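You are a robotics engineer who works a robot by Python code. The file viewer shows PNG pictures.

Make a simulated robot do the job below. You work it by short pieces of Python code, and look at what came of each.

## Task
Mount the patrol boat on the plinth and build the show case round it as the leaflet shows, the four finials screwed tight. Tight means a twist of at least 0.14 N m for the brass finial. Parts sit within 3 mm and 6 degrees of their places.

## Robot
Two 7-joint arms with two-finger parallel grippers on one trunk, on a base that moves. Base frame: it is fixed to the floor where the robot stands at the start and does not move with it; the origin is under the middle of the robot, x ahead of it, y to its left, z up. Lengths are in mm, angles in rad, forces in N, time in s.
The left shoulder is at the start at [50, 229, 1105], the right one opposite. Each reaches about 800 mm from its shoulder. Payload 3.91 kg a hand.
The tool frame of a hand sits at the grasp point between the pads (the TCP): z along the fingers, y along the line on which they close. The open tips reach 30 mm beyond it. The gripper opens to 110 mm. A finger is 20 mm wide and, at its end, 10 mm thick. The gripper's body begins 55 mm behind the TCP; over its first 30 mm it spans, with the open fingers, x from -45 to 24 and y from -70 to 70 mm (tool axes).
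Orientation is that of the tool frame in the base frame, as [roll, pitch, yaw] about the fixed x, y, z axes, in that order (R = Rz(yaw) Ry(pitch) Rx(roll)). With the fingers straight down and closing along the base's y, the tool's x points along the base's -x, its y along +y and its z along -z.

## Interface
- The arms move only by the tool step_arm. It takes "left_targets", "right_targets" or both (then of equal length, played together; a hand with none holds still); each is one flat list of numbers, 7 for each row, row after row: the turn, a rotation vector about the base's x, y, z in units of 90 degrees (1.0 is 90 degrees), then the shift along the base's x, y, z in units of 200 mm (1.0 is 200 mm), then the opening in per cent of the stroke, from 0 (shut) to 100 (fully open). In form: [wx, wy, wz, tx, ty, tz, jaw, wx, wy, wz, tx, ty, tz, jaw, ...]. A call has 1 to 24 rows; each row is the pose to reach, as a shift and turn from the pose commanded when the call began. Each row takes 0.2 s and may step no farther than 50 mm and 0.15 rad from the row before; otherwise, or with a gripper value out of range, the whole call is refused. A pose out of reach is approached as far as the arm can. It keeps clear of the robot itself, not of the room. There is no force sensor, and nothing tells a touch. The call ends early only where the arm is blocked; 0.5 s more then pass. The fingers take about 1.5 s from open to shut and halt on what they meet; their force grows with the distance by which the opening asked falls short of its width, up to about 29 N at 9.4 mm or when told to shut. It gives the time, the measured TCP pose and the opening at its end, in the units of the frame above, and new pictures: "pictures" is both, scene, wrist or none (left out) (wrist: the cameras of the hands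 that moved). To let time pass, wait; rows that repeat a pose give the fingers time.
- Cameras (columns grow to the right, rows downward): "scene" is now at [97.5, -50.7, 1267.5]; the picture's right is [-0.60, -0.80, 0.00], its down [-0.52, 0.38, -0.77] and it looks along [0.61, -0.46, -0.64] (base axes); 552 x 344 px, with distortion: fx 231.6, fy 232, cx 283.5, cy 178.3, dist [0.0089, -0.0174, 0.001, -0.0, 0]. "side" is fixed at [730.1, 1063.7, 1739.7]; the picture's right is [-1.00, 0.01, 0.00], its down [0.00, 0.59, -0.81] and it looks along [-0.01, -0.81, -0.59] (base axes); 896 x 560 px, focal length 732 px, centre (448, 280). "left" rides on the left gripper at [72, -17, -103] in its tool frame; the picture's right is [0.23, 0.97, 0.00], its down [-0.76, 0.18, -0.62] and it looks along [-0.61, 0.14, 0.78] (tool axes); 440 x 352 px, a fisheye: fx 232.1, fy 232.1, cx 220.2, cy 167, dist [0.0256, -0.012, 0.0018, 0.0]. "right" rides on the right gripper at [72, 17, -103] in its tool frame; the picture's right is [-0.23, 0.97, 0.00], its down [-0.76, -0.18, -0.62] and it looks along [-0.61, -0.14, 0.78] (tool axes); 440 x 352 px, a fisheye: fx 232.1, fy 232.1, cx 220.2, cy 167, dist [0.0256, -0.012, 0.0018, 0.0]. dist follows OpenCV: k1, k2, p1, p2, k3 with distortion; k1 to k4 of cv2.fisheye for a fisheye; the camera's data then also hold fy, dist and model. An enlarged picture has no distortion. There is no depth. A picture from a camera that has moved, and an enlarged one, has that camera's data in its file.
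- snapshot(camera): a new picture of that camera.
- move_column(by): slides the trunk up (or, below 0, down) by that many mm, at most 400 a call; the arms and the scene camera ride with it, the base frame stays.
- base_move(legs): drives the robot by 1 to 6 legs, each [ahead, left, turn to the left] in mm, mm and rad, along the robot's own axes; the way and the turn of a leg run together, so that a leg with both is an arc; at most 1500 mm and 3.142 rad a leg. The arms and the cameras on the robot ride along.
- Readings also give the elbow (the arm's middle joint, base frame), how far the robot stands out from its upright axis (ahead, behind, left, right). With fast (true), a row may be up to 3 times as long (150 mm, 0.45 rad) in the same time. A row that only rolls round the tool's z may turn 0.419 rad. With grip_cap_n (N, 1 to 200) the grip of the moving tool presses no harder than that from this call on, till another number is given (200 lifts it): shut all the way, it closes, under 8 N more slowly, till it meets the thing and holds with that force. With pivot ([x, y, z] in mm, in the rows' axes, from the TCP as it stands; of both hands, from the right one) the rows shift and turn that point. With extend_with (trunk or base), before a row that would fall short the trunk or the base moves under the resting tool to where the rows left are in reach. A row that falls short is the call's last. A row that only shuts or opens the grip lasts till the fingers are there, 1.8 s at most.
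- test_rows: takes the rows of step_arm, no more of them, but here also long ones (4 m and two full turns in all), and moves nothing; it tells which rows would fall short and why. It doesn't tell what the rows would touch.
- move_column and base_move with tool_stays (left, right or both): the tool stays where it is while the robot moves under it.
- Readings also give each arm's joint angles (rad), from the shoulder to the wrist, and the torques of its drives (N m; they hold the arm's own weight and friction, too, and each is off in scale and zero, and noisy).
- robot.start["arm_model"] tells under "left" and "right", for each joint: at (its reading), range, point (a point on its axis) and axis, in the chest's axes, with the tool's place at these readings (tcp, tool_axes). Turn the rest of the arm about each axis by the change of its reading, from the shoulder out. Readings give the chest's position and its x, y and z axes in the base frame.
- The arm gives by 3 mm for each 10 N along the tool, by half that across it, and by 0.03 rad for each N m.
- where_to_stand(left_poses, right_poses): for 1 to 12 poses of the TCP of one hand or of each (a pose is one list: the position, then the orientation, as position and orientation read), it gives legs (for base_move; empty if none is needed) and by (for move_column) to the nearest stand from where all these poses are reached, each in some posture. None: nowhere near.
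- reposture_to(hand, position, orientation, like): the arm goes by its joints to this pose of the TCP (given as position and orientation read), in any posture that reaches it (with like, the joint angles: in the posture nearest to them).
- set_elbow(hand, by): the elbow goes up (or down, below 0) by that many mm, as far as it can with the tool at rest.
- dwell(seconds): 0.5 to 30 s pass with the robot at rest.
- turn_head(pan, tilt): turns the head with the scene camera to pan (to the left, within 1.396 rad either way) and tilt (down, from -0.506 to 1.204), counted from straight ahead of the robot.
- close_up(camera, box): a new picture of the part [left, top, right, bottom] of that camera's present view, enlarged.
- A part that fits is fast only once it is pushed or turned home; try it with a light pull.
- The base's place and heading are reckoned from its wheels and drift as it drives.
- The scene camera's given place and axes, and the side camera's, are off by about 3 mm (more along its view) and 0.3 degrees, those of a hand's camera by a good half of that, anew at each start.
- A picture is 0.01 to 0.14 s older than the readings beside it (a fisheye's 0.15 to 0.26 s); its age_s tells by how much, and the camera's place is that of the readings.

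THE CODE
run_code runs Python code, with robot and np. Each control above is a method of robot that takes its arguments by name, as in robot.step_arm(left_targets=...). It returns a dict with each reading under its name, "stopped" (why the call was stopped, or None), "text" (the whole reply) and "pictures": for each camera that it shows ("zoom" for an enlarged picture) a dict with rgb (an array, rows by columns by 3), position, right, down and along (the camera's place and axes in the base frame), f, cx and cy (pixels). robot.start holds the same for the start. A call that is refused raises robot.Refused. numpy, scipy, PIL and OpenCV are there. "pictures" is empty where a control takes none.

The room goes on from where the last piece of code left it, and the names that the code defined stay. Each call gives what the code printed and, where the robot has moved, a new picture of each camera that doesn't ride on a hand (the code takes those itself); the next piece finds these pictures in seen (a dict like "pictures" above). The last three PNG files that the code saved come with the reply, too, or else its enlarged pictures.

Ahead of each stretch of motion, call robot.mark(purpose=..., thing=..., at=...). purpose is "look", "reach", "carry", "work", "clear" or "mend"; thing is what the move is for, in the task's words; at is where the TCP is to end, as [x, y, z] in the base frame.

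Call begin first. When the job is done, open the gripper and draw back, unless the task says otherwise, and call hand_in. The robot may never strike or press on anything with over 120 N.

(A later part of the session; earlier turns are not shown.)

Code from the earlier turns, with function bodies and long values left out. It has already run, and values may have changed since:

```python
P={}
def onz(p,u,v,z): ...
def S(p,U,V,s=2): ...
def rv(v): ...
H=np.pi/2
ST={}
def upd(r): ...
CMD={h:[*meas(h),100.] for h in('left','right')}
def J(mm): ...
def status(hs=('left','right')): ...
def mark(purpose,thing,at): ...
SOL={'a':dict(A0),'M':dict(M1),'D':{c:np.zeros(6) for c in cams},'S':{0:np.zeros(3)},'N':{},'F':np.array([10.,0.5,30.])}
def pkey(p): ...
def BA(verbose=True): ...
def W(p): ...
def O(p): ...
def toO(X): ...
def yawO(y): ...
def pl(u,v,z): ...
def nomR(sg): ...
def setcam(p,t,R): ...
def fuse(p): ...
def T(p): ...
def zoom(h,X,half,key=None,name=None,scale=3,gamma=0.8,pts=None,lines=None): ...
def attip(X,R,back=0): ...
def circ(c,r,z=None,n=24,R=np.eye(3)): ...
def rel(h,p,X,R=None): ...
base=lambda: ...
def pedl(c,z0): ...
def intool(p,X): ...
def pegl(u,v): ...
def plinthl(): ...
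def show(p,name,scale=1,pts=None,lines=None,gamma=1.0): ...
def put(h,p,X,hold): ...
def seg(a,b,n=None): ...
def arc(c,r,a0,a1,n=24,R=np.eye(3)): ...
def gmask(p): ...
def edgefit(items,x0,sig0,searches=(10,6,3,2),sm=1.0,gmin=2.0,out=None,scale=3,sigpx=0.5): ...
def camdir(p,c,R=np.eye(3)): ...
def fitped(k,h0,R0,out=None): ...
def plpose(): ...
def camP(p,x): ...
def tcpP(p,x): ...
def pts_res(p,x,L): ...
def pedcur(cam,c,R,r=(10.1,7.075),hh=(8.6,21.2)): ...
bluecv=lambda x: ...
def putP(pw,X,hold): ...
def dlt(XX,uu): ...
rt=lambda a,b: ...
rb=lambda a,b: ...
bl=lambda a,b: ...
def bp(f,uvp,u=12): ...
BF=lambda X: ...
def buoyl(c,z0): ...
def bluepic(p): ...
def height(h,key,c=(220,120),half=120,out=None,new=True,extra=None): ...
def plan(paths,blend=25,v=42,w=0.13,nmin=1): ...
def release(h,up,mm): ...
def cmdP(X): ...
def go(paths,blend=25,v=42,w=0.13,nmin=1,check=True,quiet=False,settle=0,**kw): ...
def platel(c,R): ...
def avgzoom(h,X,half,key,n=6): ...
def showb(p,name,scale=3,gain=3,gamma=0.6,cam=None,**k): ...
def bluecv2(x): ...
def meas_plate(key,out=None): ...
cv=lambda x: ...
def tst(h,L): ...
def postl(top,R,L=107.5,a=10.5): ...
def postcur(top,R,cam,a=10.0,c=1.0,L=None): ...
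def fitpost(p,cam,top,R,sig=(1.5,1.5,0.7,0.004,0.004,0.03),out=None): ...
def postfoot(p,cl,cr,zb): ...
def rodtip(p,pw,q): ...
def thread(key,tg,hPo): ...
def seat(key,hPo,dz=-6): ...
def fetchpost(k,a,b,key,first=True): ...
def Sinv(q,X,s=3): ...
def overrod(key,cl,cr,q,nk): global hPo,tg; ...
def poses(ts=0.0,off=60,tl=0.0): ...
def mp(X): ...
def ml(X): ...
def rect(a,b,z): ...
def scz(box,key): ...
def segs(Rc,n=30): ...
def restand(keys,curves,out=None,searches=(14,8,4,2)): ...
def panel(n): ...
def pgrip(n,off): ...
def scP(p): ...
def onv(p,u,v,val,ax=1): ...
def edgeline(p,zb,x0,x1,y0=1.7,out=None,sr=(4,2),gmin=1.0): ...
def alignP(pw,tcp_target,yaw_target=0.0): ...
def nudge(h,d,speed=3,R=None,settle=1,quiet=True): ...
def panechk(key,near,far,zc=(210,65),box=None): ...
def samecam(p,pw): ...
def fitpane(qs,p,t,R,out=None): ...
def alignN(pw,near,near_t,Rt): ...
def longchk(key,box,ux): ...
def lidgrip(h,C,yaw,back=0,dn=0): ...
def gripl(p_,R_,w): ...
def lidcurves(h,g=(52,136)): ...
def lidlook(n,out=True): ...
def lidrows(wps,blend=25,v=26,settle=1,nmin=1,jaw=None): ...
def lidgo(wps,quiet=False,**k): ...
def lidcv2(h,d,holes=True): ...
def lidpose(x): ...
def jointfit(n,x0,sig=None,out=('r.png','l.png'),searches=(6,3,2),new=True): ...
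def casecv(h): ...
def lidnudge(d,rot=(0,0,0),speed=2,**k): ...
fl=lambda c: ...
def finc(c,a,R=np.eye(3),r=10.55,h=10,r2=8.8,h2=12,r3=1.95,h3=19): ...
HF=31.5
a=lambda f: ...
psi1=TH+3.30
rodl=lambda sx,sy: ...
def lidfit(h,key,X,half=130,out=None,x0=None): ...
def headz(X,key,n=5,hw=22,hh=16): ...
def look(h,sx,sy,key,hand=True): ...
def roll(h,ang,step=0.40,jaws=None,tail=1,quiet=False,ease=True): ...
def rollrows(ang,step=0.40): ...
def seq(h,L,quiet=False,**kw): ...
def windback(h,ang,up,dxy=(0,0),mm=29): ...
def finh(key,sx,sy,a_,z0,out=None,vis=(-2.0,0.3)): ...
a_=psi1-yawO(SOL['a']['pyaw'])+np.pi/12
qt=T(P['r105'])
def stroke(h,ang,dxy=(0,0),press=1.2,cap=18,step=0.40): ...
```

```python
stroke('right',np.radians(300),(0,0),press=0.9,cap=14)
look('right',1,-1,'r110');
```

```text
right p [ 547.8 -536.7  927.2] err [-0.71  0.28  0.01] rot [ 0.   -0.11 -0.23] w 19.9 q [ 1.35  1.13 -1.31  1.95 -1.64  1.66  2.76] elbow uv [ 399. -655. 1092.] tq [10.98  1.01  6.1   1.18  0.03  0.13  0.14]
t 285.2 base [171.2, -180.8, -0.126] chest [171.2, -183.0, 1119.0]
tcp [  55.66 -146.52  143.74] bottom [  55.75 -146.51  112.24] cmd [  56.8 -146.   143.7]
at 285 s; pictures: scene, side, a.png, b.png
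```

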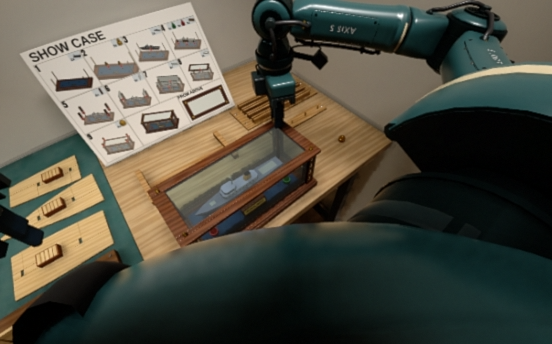

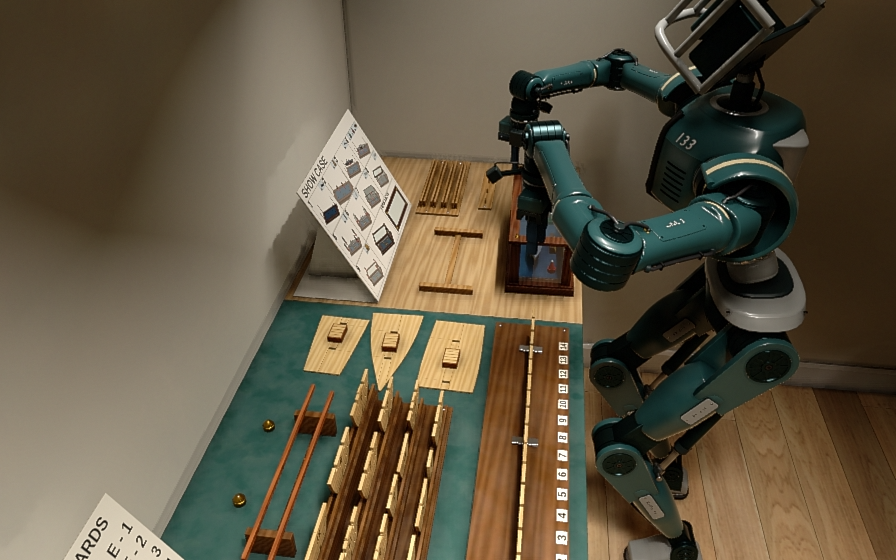

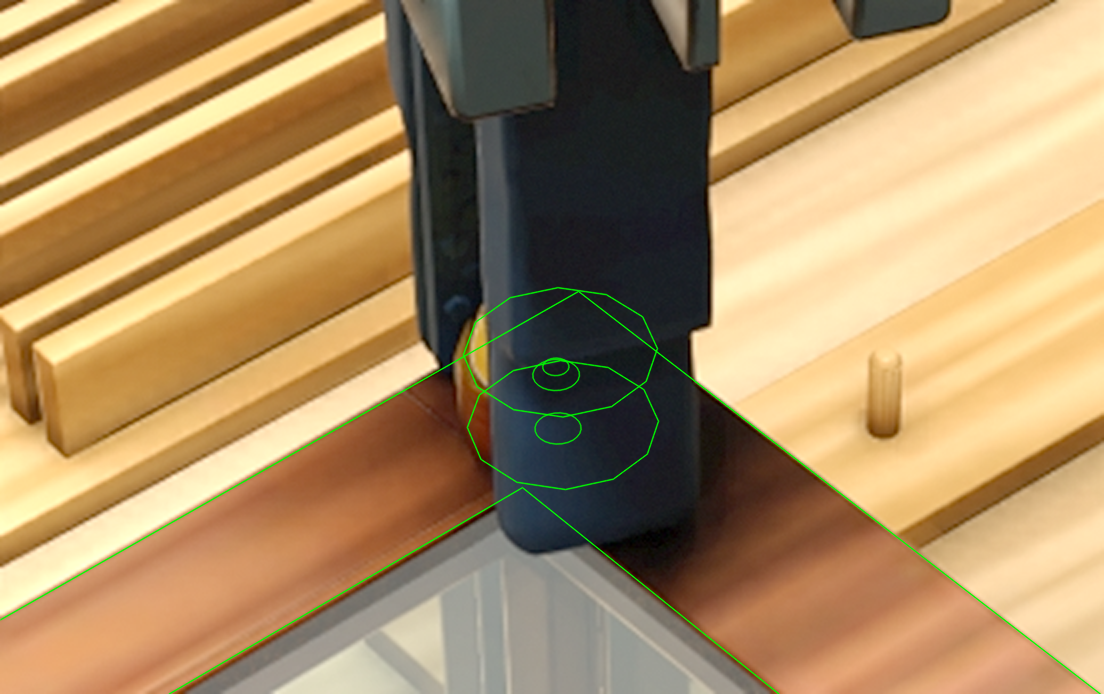

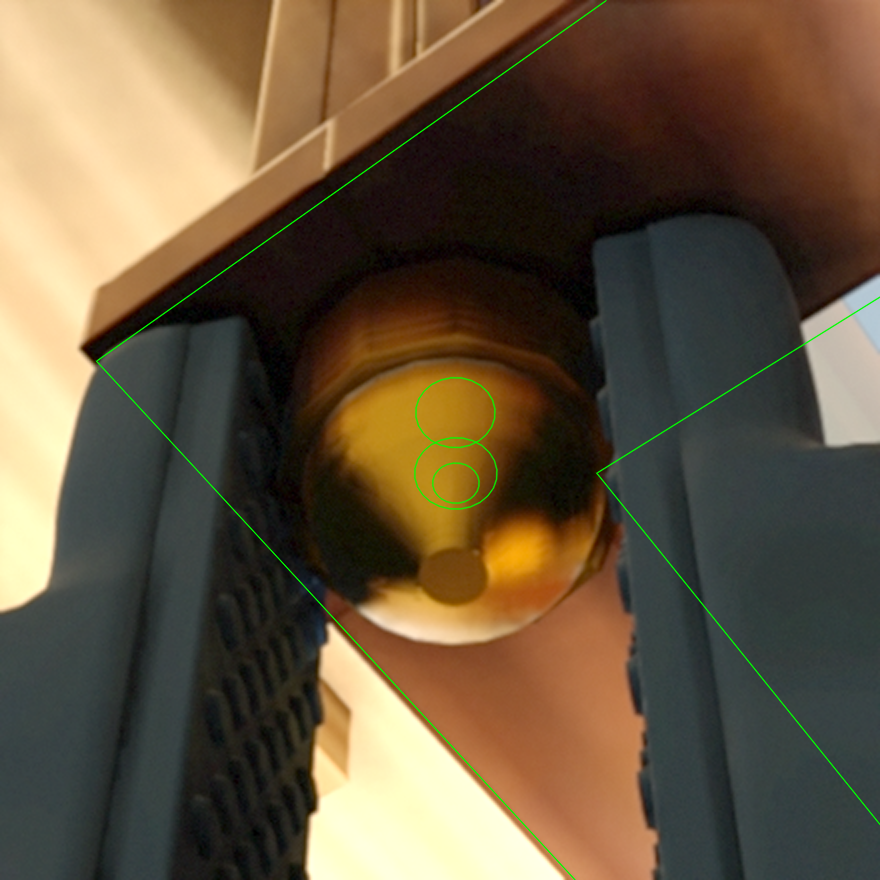

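```python
windback('right',np.radians(300),0.6)
look('right',1,-1,'r111');finh('sr111',1,-1,a_,112.3,'c.png',vis=(0,1.1))
stroke('right',np.radians(90),(-0.2,0),press=0.6,cap=18,step=0.3)
tot=90
while ST['right_joint torques'][6]<0.25 and tot<300:
    seq('right',[(np.radians(15),np.zeros(3),0),(np.radians(30),np.zeros(3),0)],quiet=True);tot+=30
    print(tot,ST['right_joint torques'][6],ST['right_width'],ST['right_joint angles'][6])
look('right',1,-1,'r112');
```

```text
right p [ 547.5 -536.3  927.3] err [-1.01  0.68 -0.49] rot [0.03 0.06 0.07] w 28.8 q [ 1.36  1.14 -1.34  1.95 -1.63  1.65 -2.48] elbow uv [ 398. -657. 1094.] tq [11.1   1.01  6.24  0.57  0.2   0.08  0.13]
t 289.0 base [171.2, -180.8, -0.126] chest [171.1, -184.3, 1122.2]
tcp [  55.07 -145.8   144.54] bottom [  55.05 -145.78  113.04] cmd [  56.8 -146.   144.3]
n 16 mad px 0.19
sr111 bottom z [112.48] [0.04]
right p [ 547.8 -536.6  927.4] err [-0.51  0.36  0.21] rot [0.06 0.03 0.05] w 19.8 q [ 1.42  1.14 -1.37  1.95 -1.61  1.65 -0.91] elbow uv [ 399. -656. 1093.] tq [10.14  0.11  6.29  0.66  0.08  0.01  0.12]
t 292.0 base [171.2, -180.8, -0.126] chest [170.0, -184.1, 1111.8]
120 0.15 19.8 -0.382
150 0.06 19.8 0.141
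180 0.14 19.8 0.663
210 0.14 19.8 1.183
240 0.11 19.8 1.71
270 0.15 19.8 2.234
300 0.11 19.8 2.754
tcp [  55.82 -145.93  143.27] bottom [  55.84 -145.99  111.77] cmd [  56.6 -146.   143.7]
at 297 s; pictures: scene, side, c.png, a.png, b.png
```

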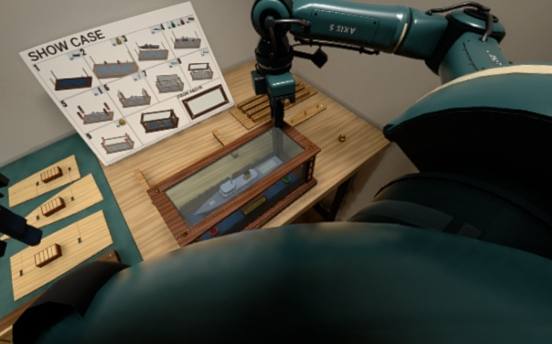

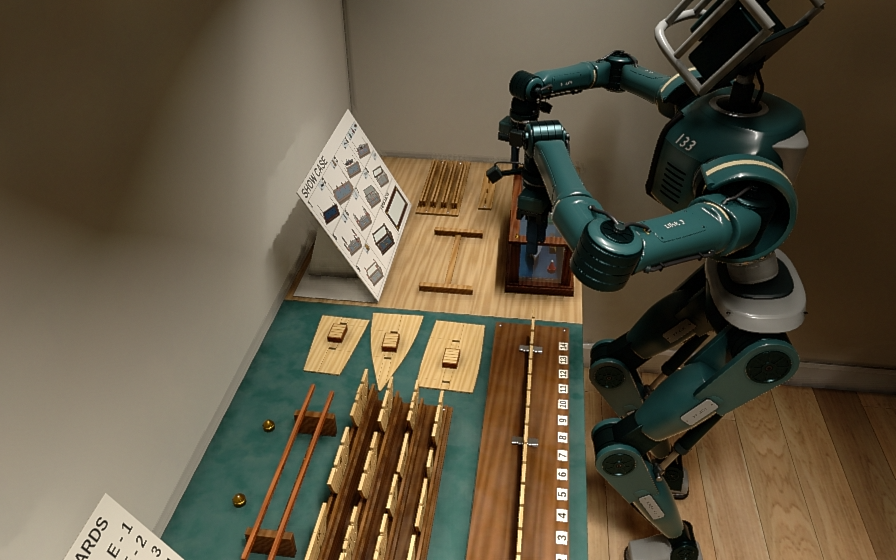

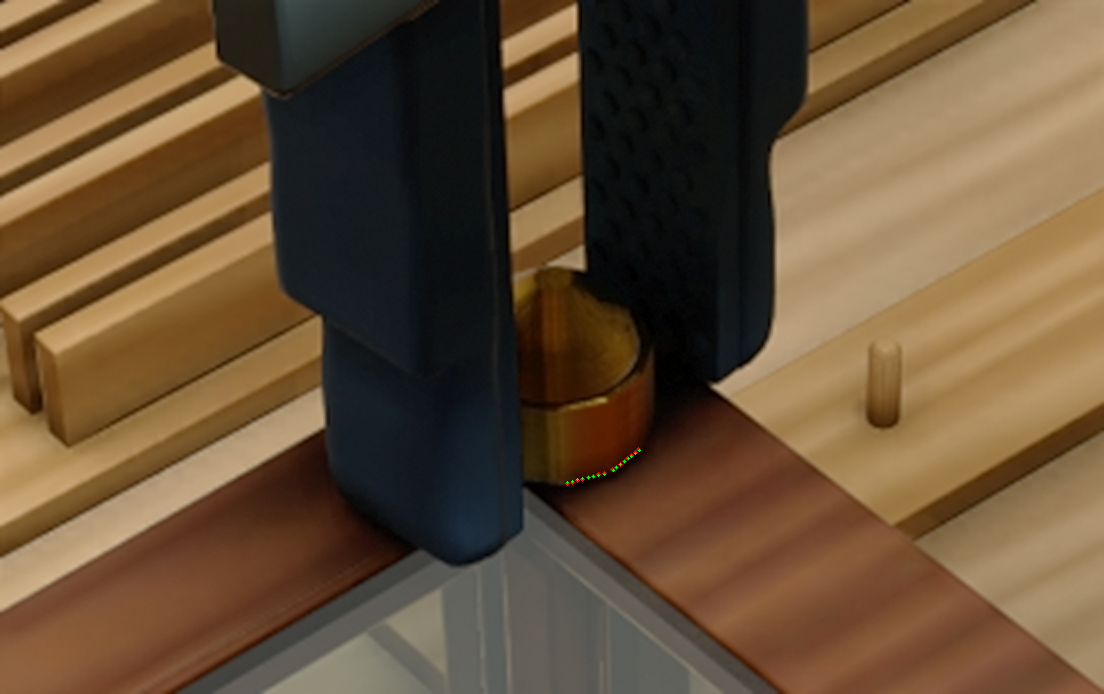

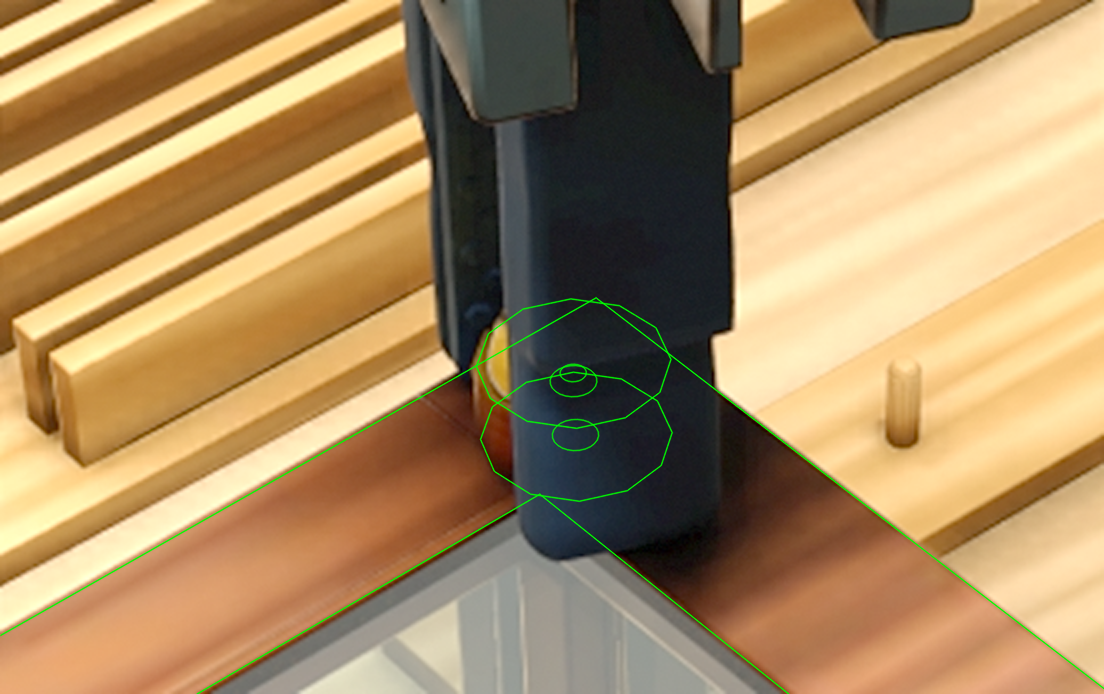

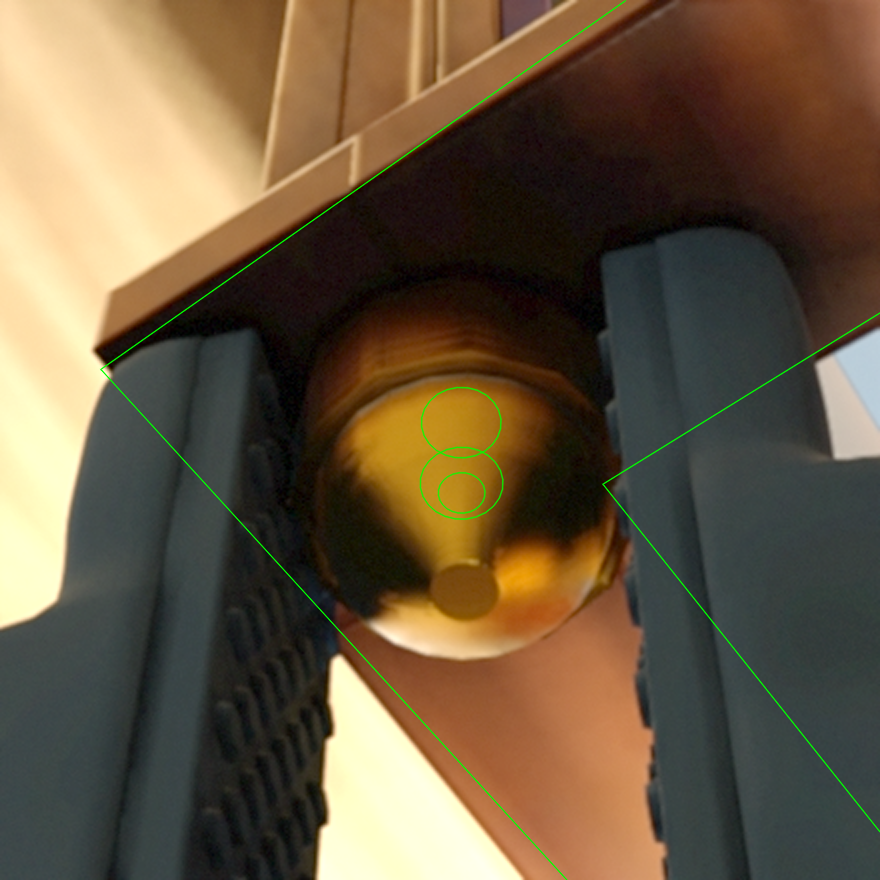

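```python
def handfin(h,key,name=None):
    p=zoom(h,[223,192] if False else CMD[h][0]+CMD[h][1]@np.array([0,0,22.]),30,key)
    acc=p['rgb'].astype(float)
    for i in range(5): acc+=zoom(h,CMD[h][0]+CMD[h][1]@np.array([0,0,22.]),30)['rgb']
    p['rgb']=acc/6
    if name: showb(p,name,2,2.2,0.55,cam=T(p),lines=[np.array([[10.35*np.cos(a),10.35*np.sin(a),z] for a in np.pi/12+np.arange(13)*np.pi/6]) for z in(21.5,)])
    return p
handfin('right','r113','a.png')
seq('right',[(np.radians(11),np.zeros(3),0)])
handfin('right','r114','b.png');
```

```text
right p [ 547.7 -536.9  926.9] err [-0.61  0.06 -0.29] rot [-0.22 -0.08 -0.23] w 19.8 q [ 1.32  1.13 -1.27  1.95 -1.64  1.68  2.95] elbow uv [ 400. -654. 1086.] tq [10.63 -0.45  6.5   0.82  0.11 -0.53  0.12]
t 298.0 base [171.2, -180.8, -0.126] chest [170.9, -184.4, 1116.8]
at 298 s; pictures: scene, side, a.png, b.png
```

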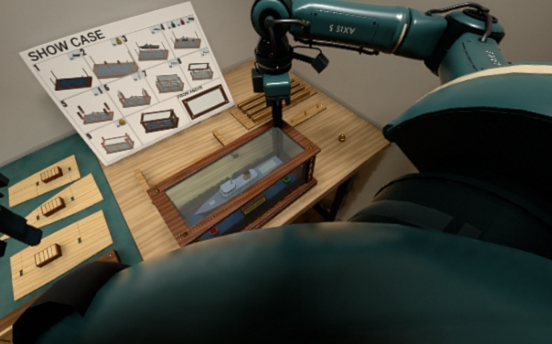

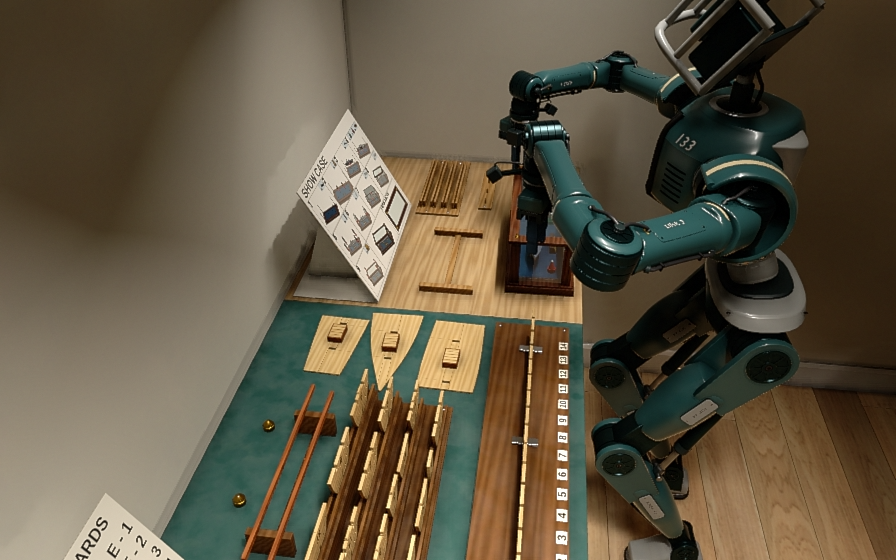

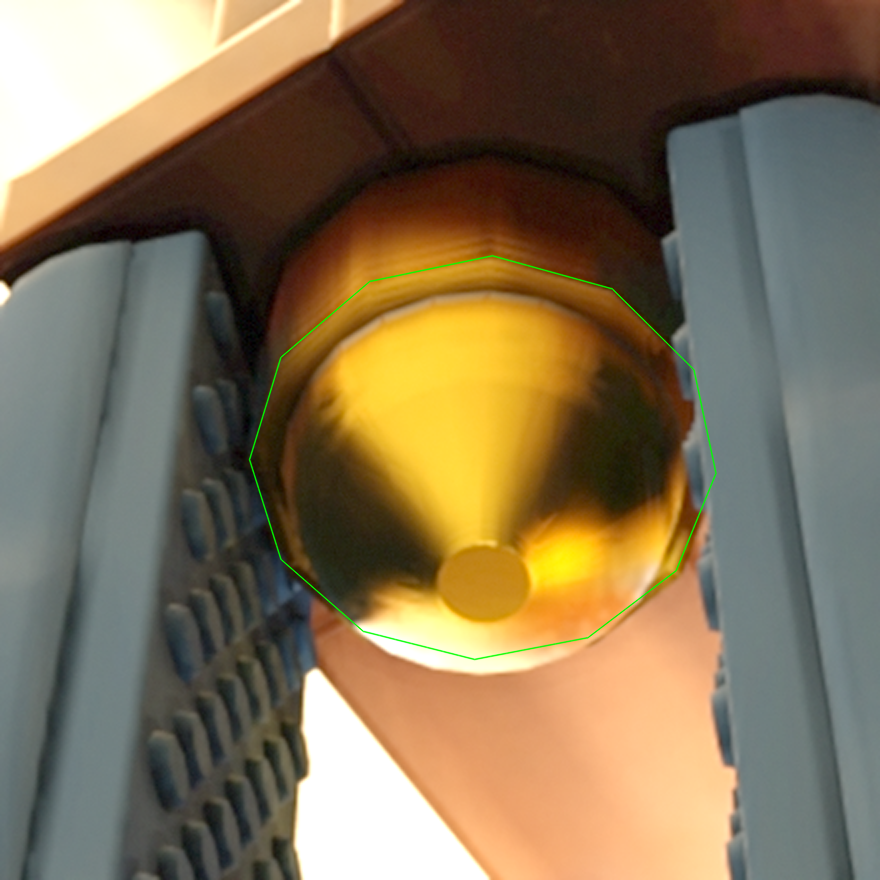

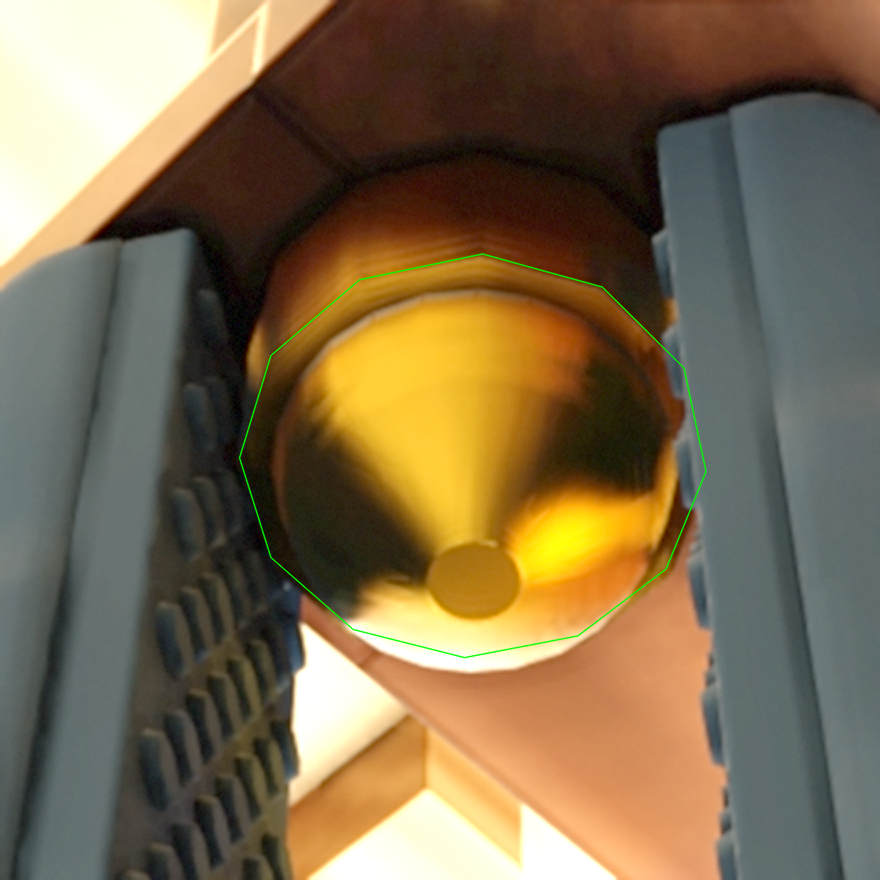

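```python
windback('right',np.radians(330),0.4)
look('right',1,-1,'r115');finh('sr115',1,-1,a_+np.radians(19),111.7,'c.png',vis=(0,1.1))
z=headz([56,-146,116],'s115b',n=10,hw=14,hh=10);showb(z,'a.png',2,3,0.55,cam=scP(z))
```

```text
right p [ 547.6 -536.3  926.9] err [-0.71  0.66 -0.69] rot [-0.11  0.02  0.32] w 28.7 q [ 1.4   1.14 -1.37  1.95 -1.62  1.64 -2.81] elbow uv [ 401. -658. 1095.] tq [10.24  0.98  6.39  0.58  0.19 -0.03  0.09]
t 302.1 base [171.2, -180.8, -0.126] chest [171.2, -183.8, 1116.9]
tcp [  55.81 -145.83  144.15] bottom [  55.81 -145.89  112.65] cmd [  56.6 -146.   144.1]
n 5 mad px 0.15
sr115 bottom z [113.03] [0.08]
at 302 s; pictures: scene, side, b.png, c.png, a.png
```

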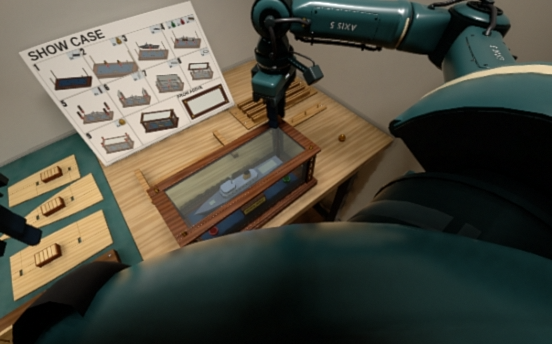

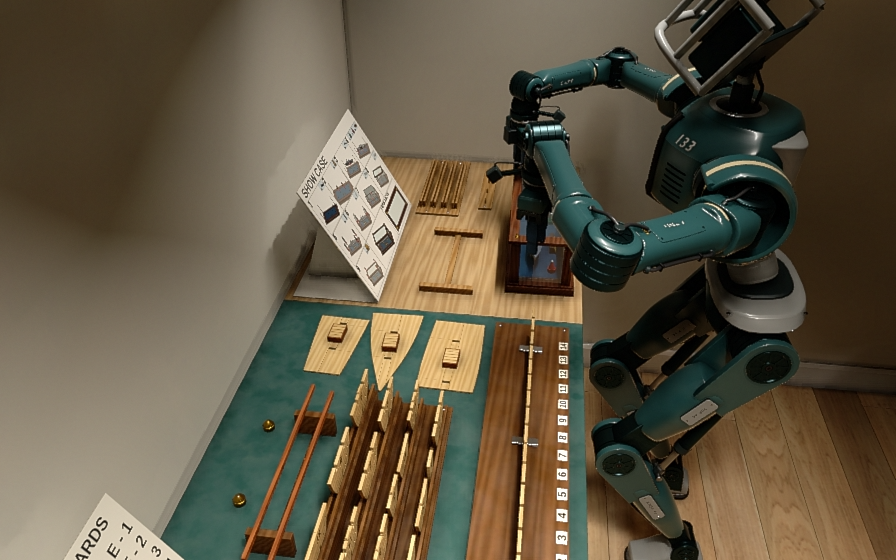

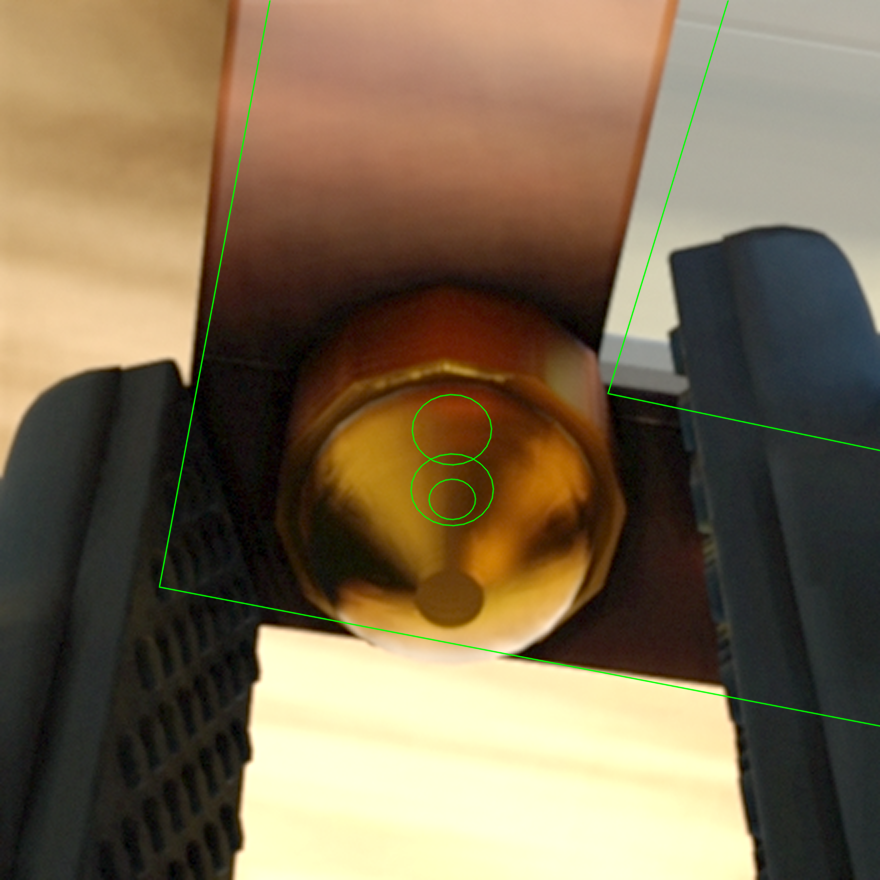

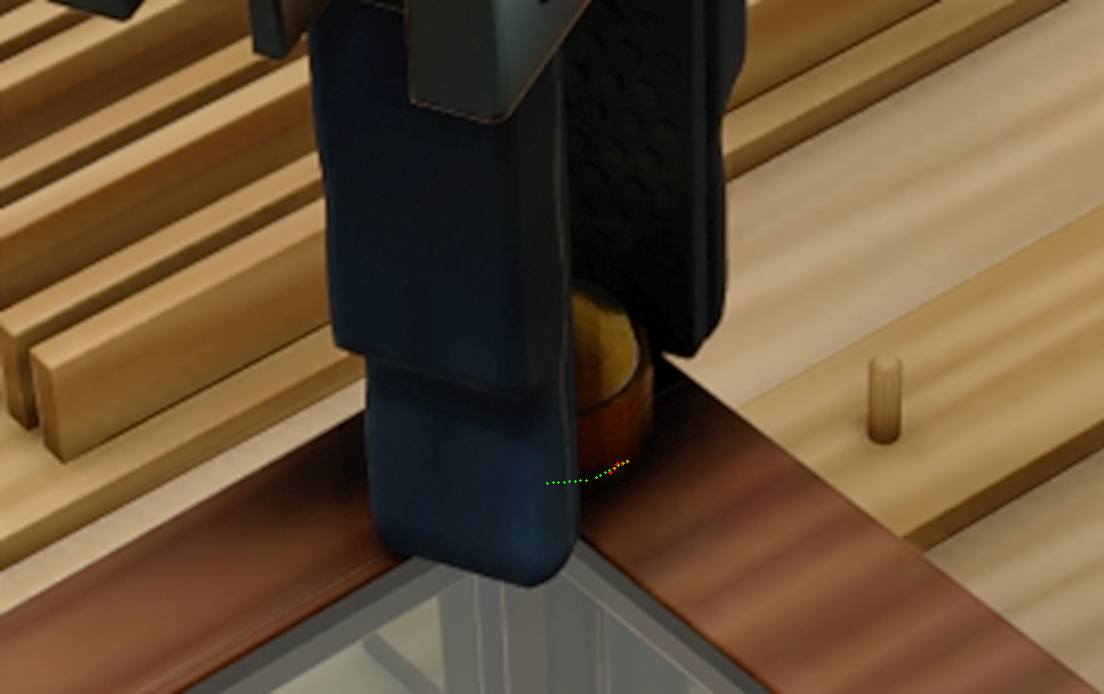

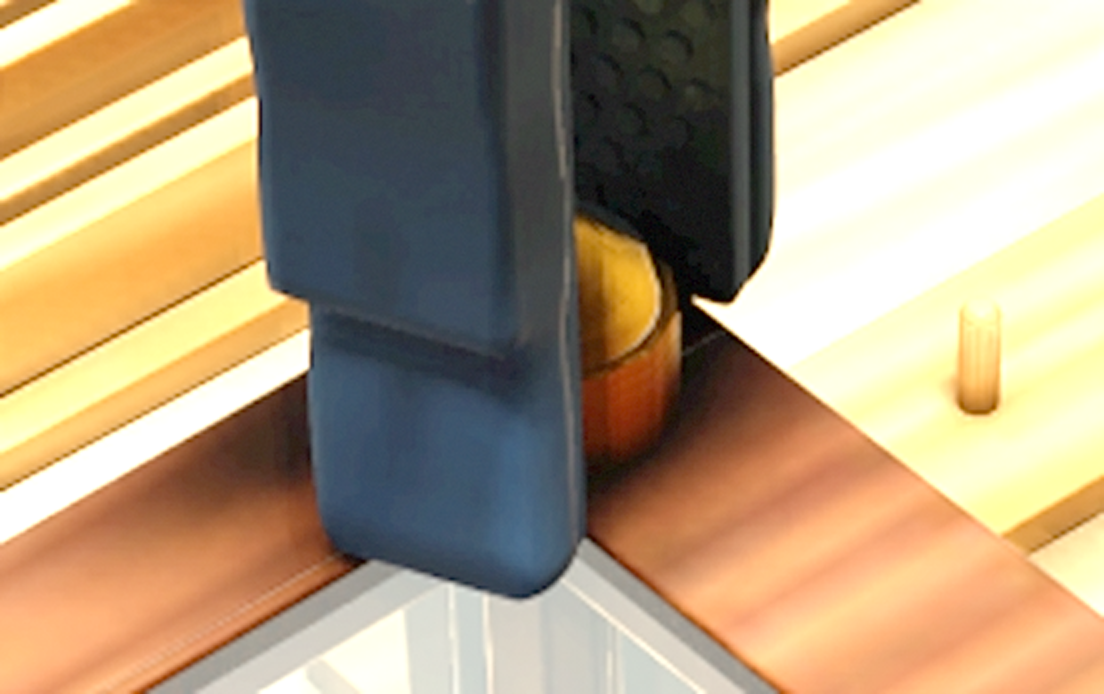

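```python
stroke('right',np.radians(45),(0,0),press=0.6,cap=18,step=0.3)
tot=45
while ST['right_joint torques'][6]<0.24 and ST['right_width']<20.2 and tot<300:
    seq('right',[(np.radians(22.5),np.zeros(3),0),(np.radians(45),np.zeros(3),0)],quiet=True);tot+=45
    print(tot,ST['right_joint torques'][6],ST['right_width'],ST['right_joint angles'][6])
look('right',1,-1,'r116',hand=False);handfin('right','r117','b.png');
```

```text
right p [ 547.8 -536.8  927.6] err [-0.51  0.16  0.61] rot [-0.21 -0.09 -0.41] w 19.8 q [ 1.38  1.13 -1.34  1.95 -1.63  1.66 -2.02] elbow uv [ 401. -653. 1093.] tq [ 9.22  0.01  5.66  0.78  0.11 -0.06  0.12]
t 304.3 base [171.2, -180.8, -0.126] chest [171.0, -183.7, 1116.9]
90 0.13 19.8 -1.232
135 0.17 19.8 -0.457
180 0.05 19.8 0.333
225 0.18 19.8 1.108
270 0.3 19.9 1.897
tcp [  56.4  -146.14  143.9 ] bottom [  56.37 -146.12  112.4 ] cmd [  56.6 -146.   143.5]
at 308 s; pictures: scene, side, a.png, b.png
```

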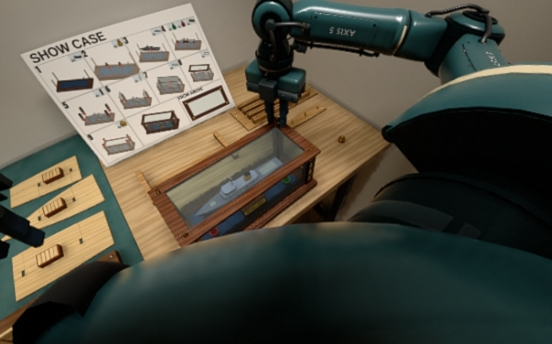

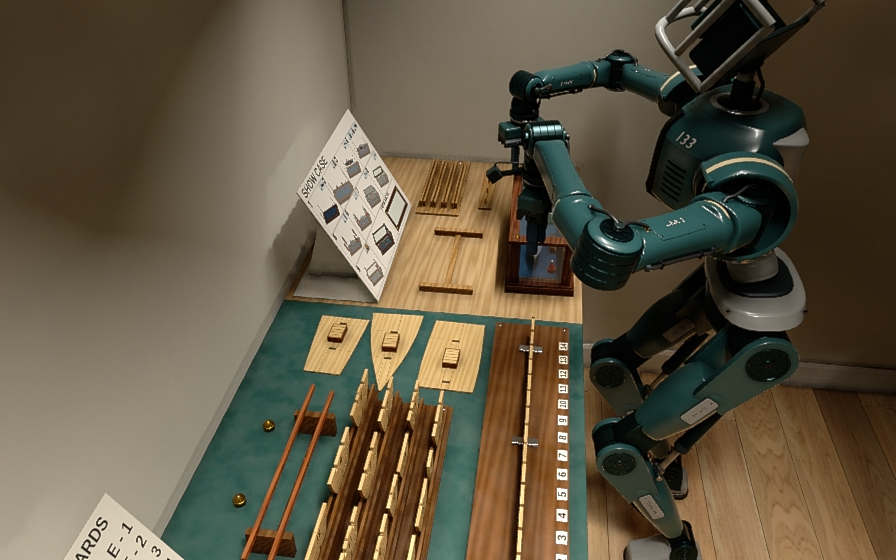

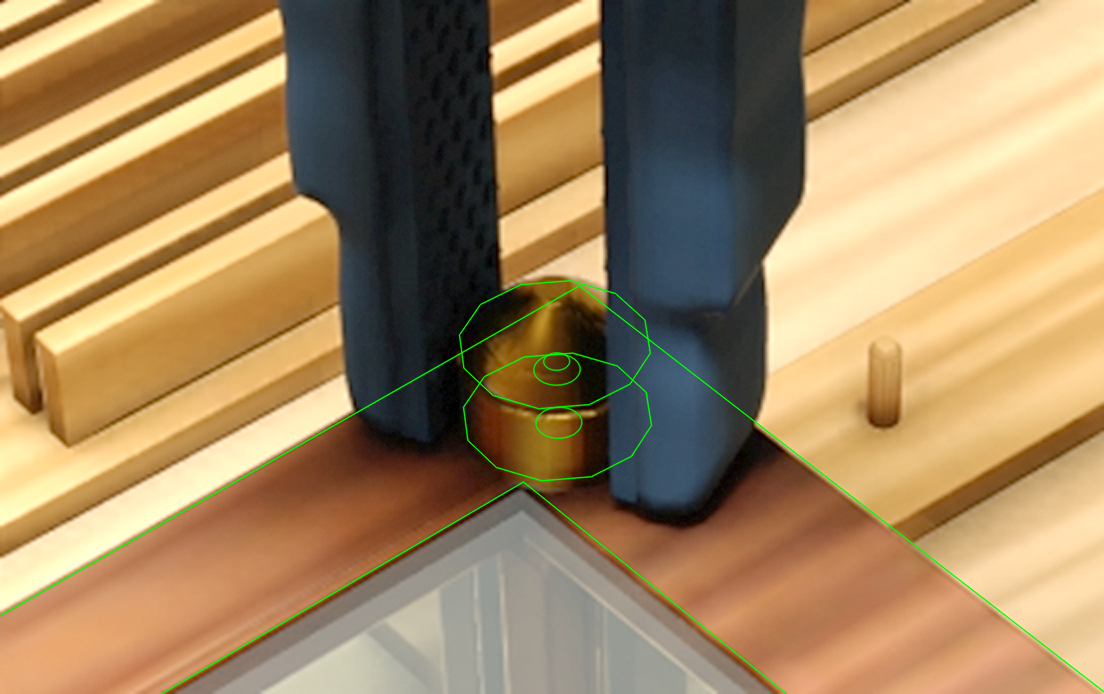

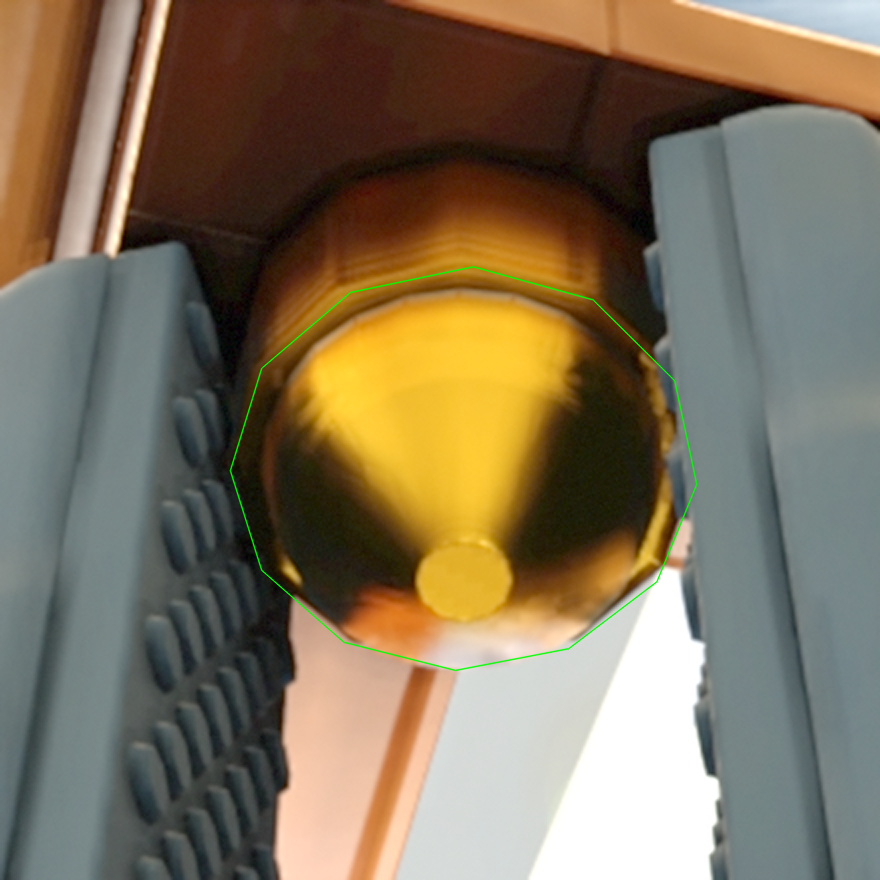

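```python
seq('right',[(np.radians(8),np.zeros(3),0),(np.radians(15),np.zeros(3),0)])
look('right',1,-1,'r118',hand=False);handfin('right','r119','b.png');
```

```text
right p [ 547.8 -536.7  927.1] err [-0.51  0.26  0.11] rot [ 0.12 -0.02  0.21] w 19.9 q [ 1.3   1.13 -1.26  1.95 -1.65  1.67  2.15] elbow uv [ 400. -654. 1088.] tq [10.2   0.95  6.18  0.91  0.05  0.06  0.3 ]
t 309.2 base [171.2, -180.8, -0.126] chest [170.9, -184.0, 1122.6]
tcp [  56.69 -146.15  143.68] bottom [  56.66 -146.09  112.18] cmd [  56.6 -146.   143.5]
at 309 s; pictures: scene, side, a.png, b.png
```

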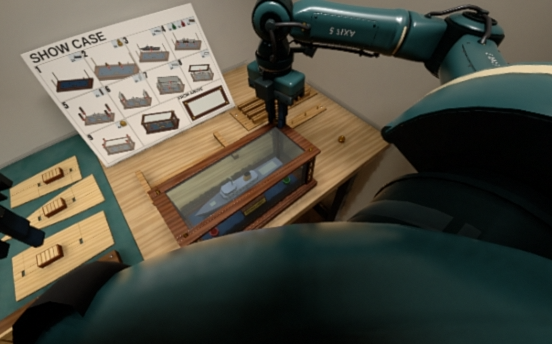

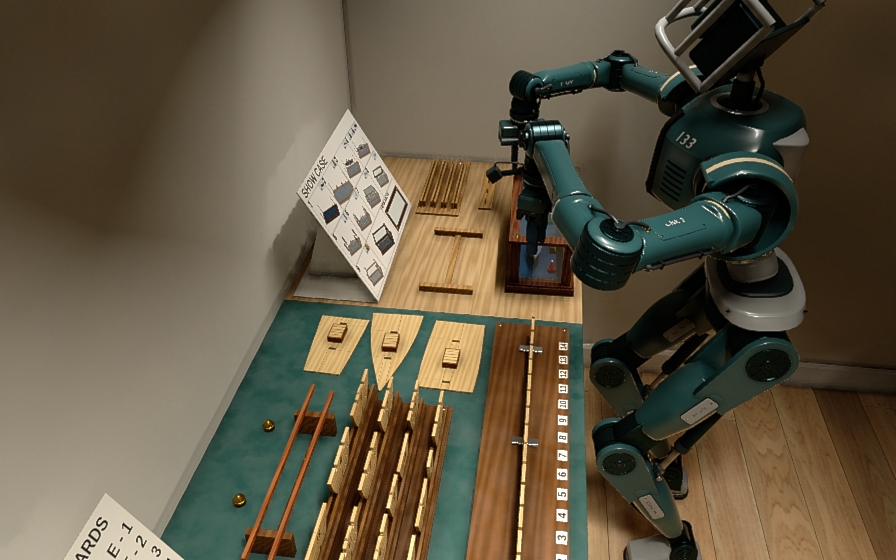

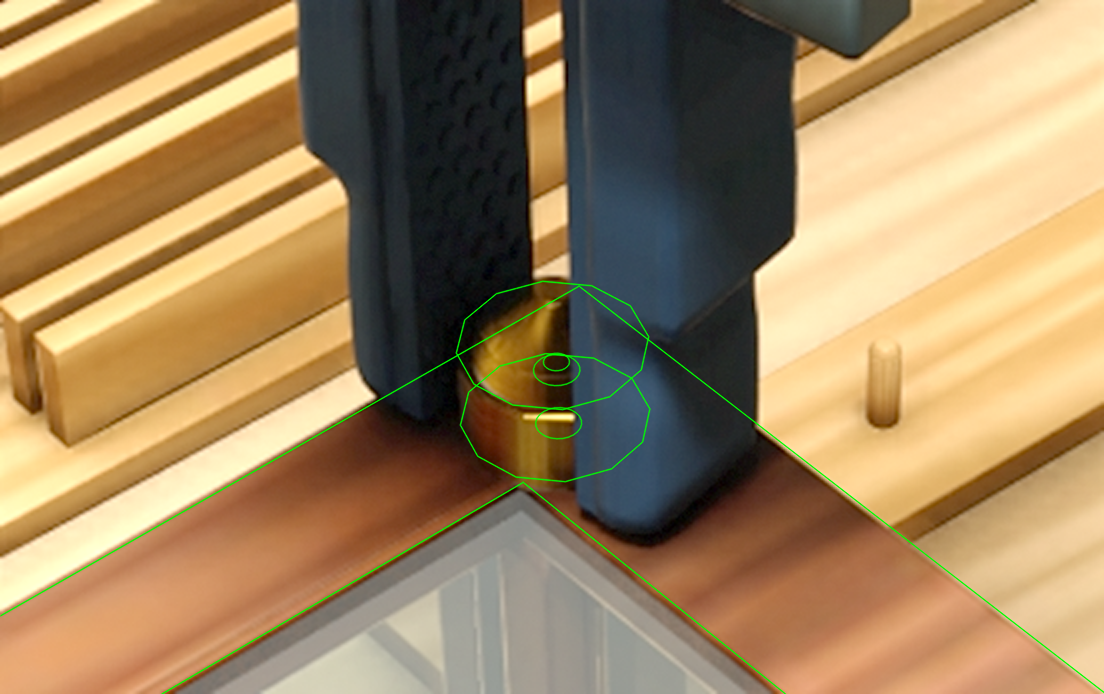

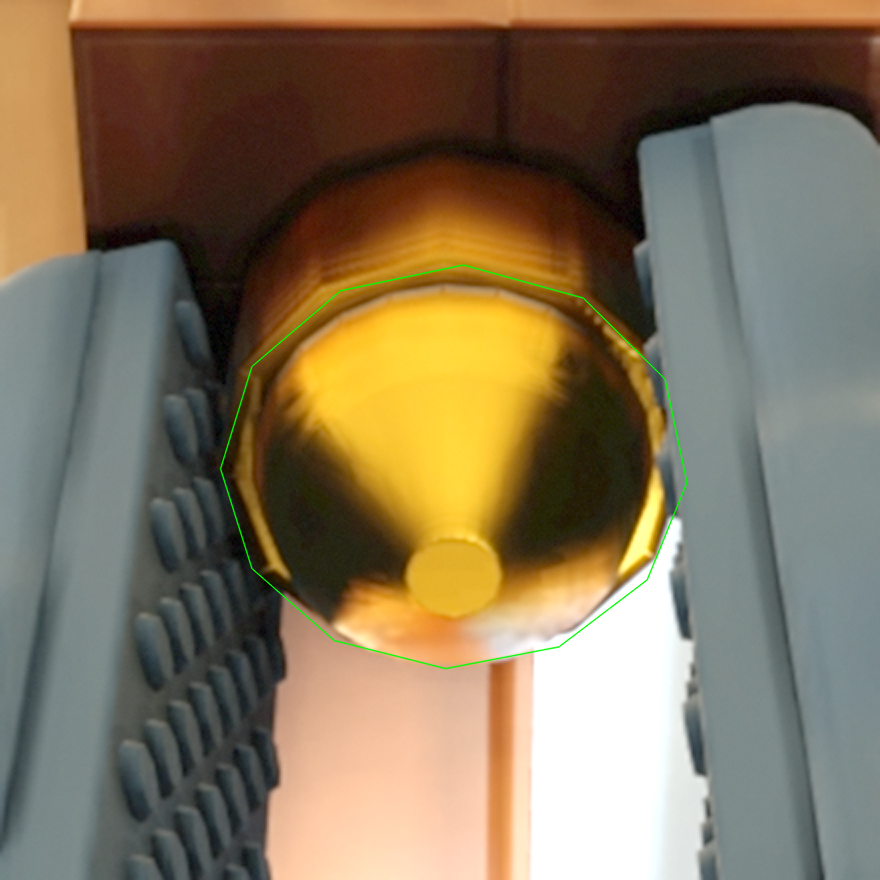

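```python
seq('right',[(np.radians(11),np.zeros(3),0),(np.radians(22),np.zeros(3),0)])
look('right',1,-1,'r120',hand=False);handfin('right','r121','b.png');
```

```text
right p [ 547.8 -536.7  927. ] err [-0.51  0.26  0.01] rot [-0.04 -0.14 -0.14] w 20.0 q [ 1.31  1.13 -1.28  1.95 -1.65  1.66  2.55] elbow uv [ 401. -656. 1089.] tq [10.29  1.05  6.09  0.58  0.2   0.16  0.16]
t 309.9 base [171.2, -180.8, -0.126] chest [170.8, -184.0, 1123.3]
tcp [  56.35 -146.16  144.26] bottom [  56.41 -146.14  112.76] cmd [  56.6 -146.   143.5]
at 310 s; pictures: scene, side, a.png, b.png
```

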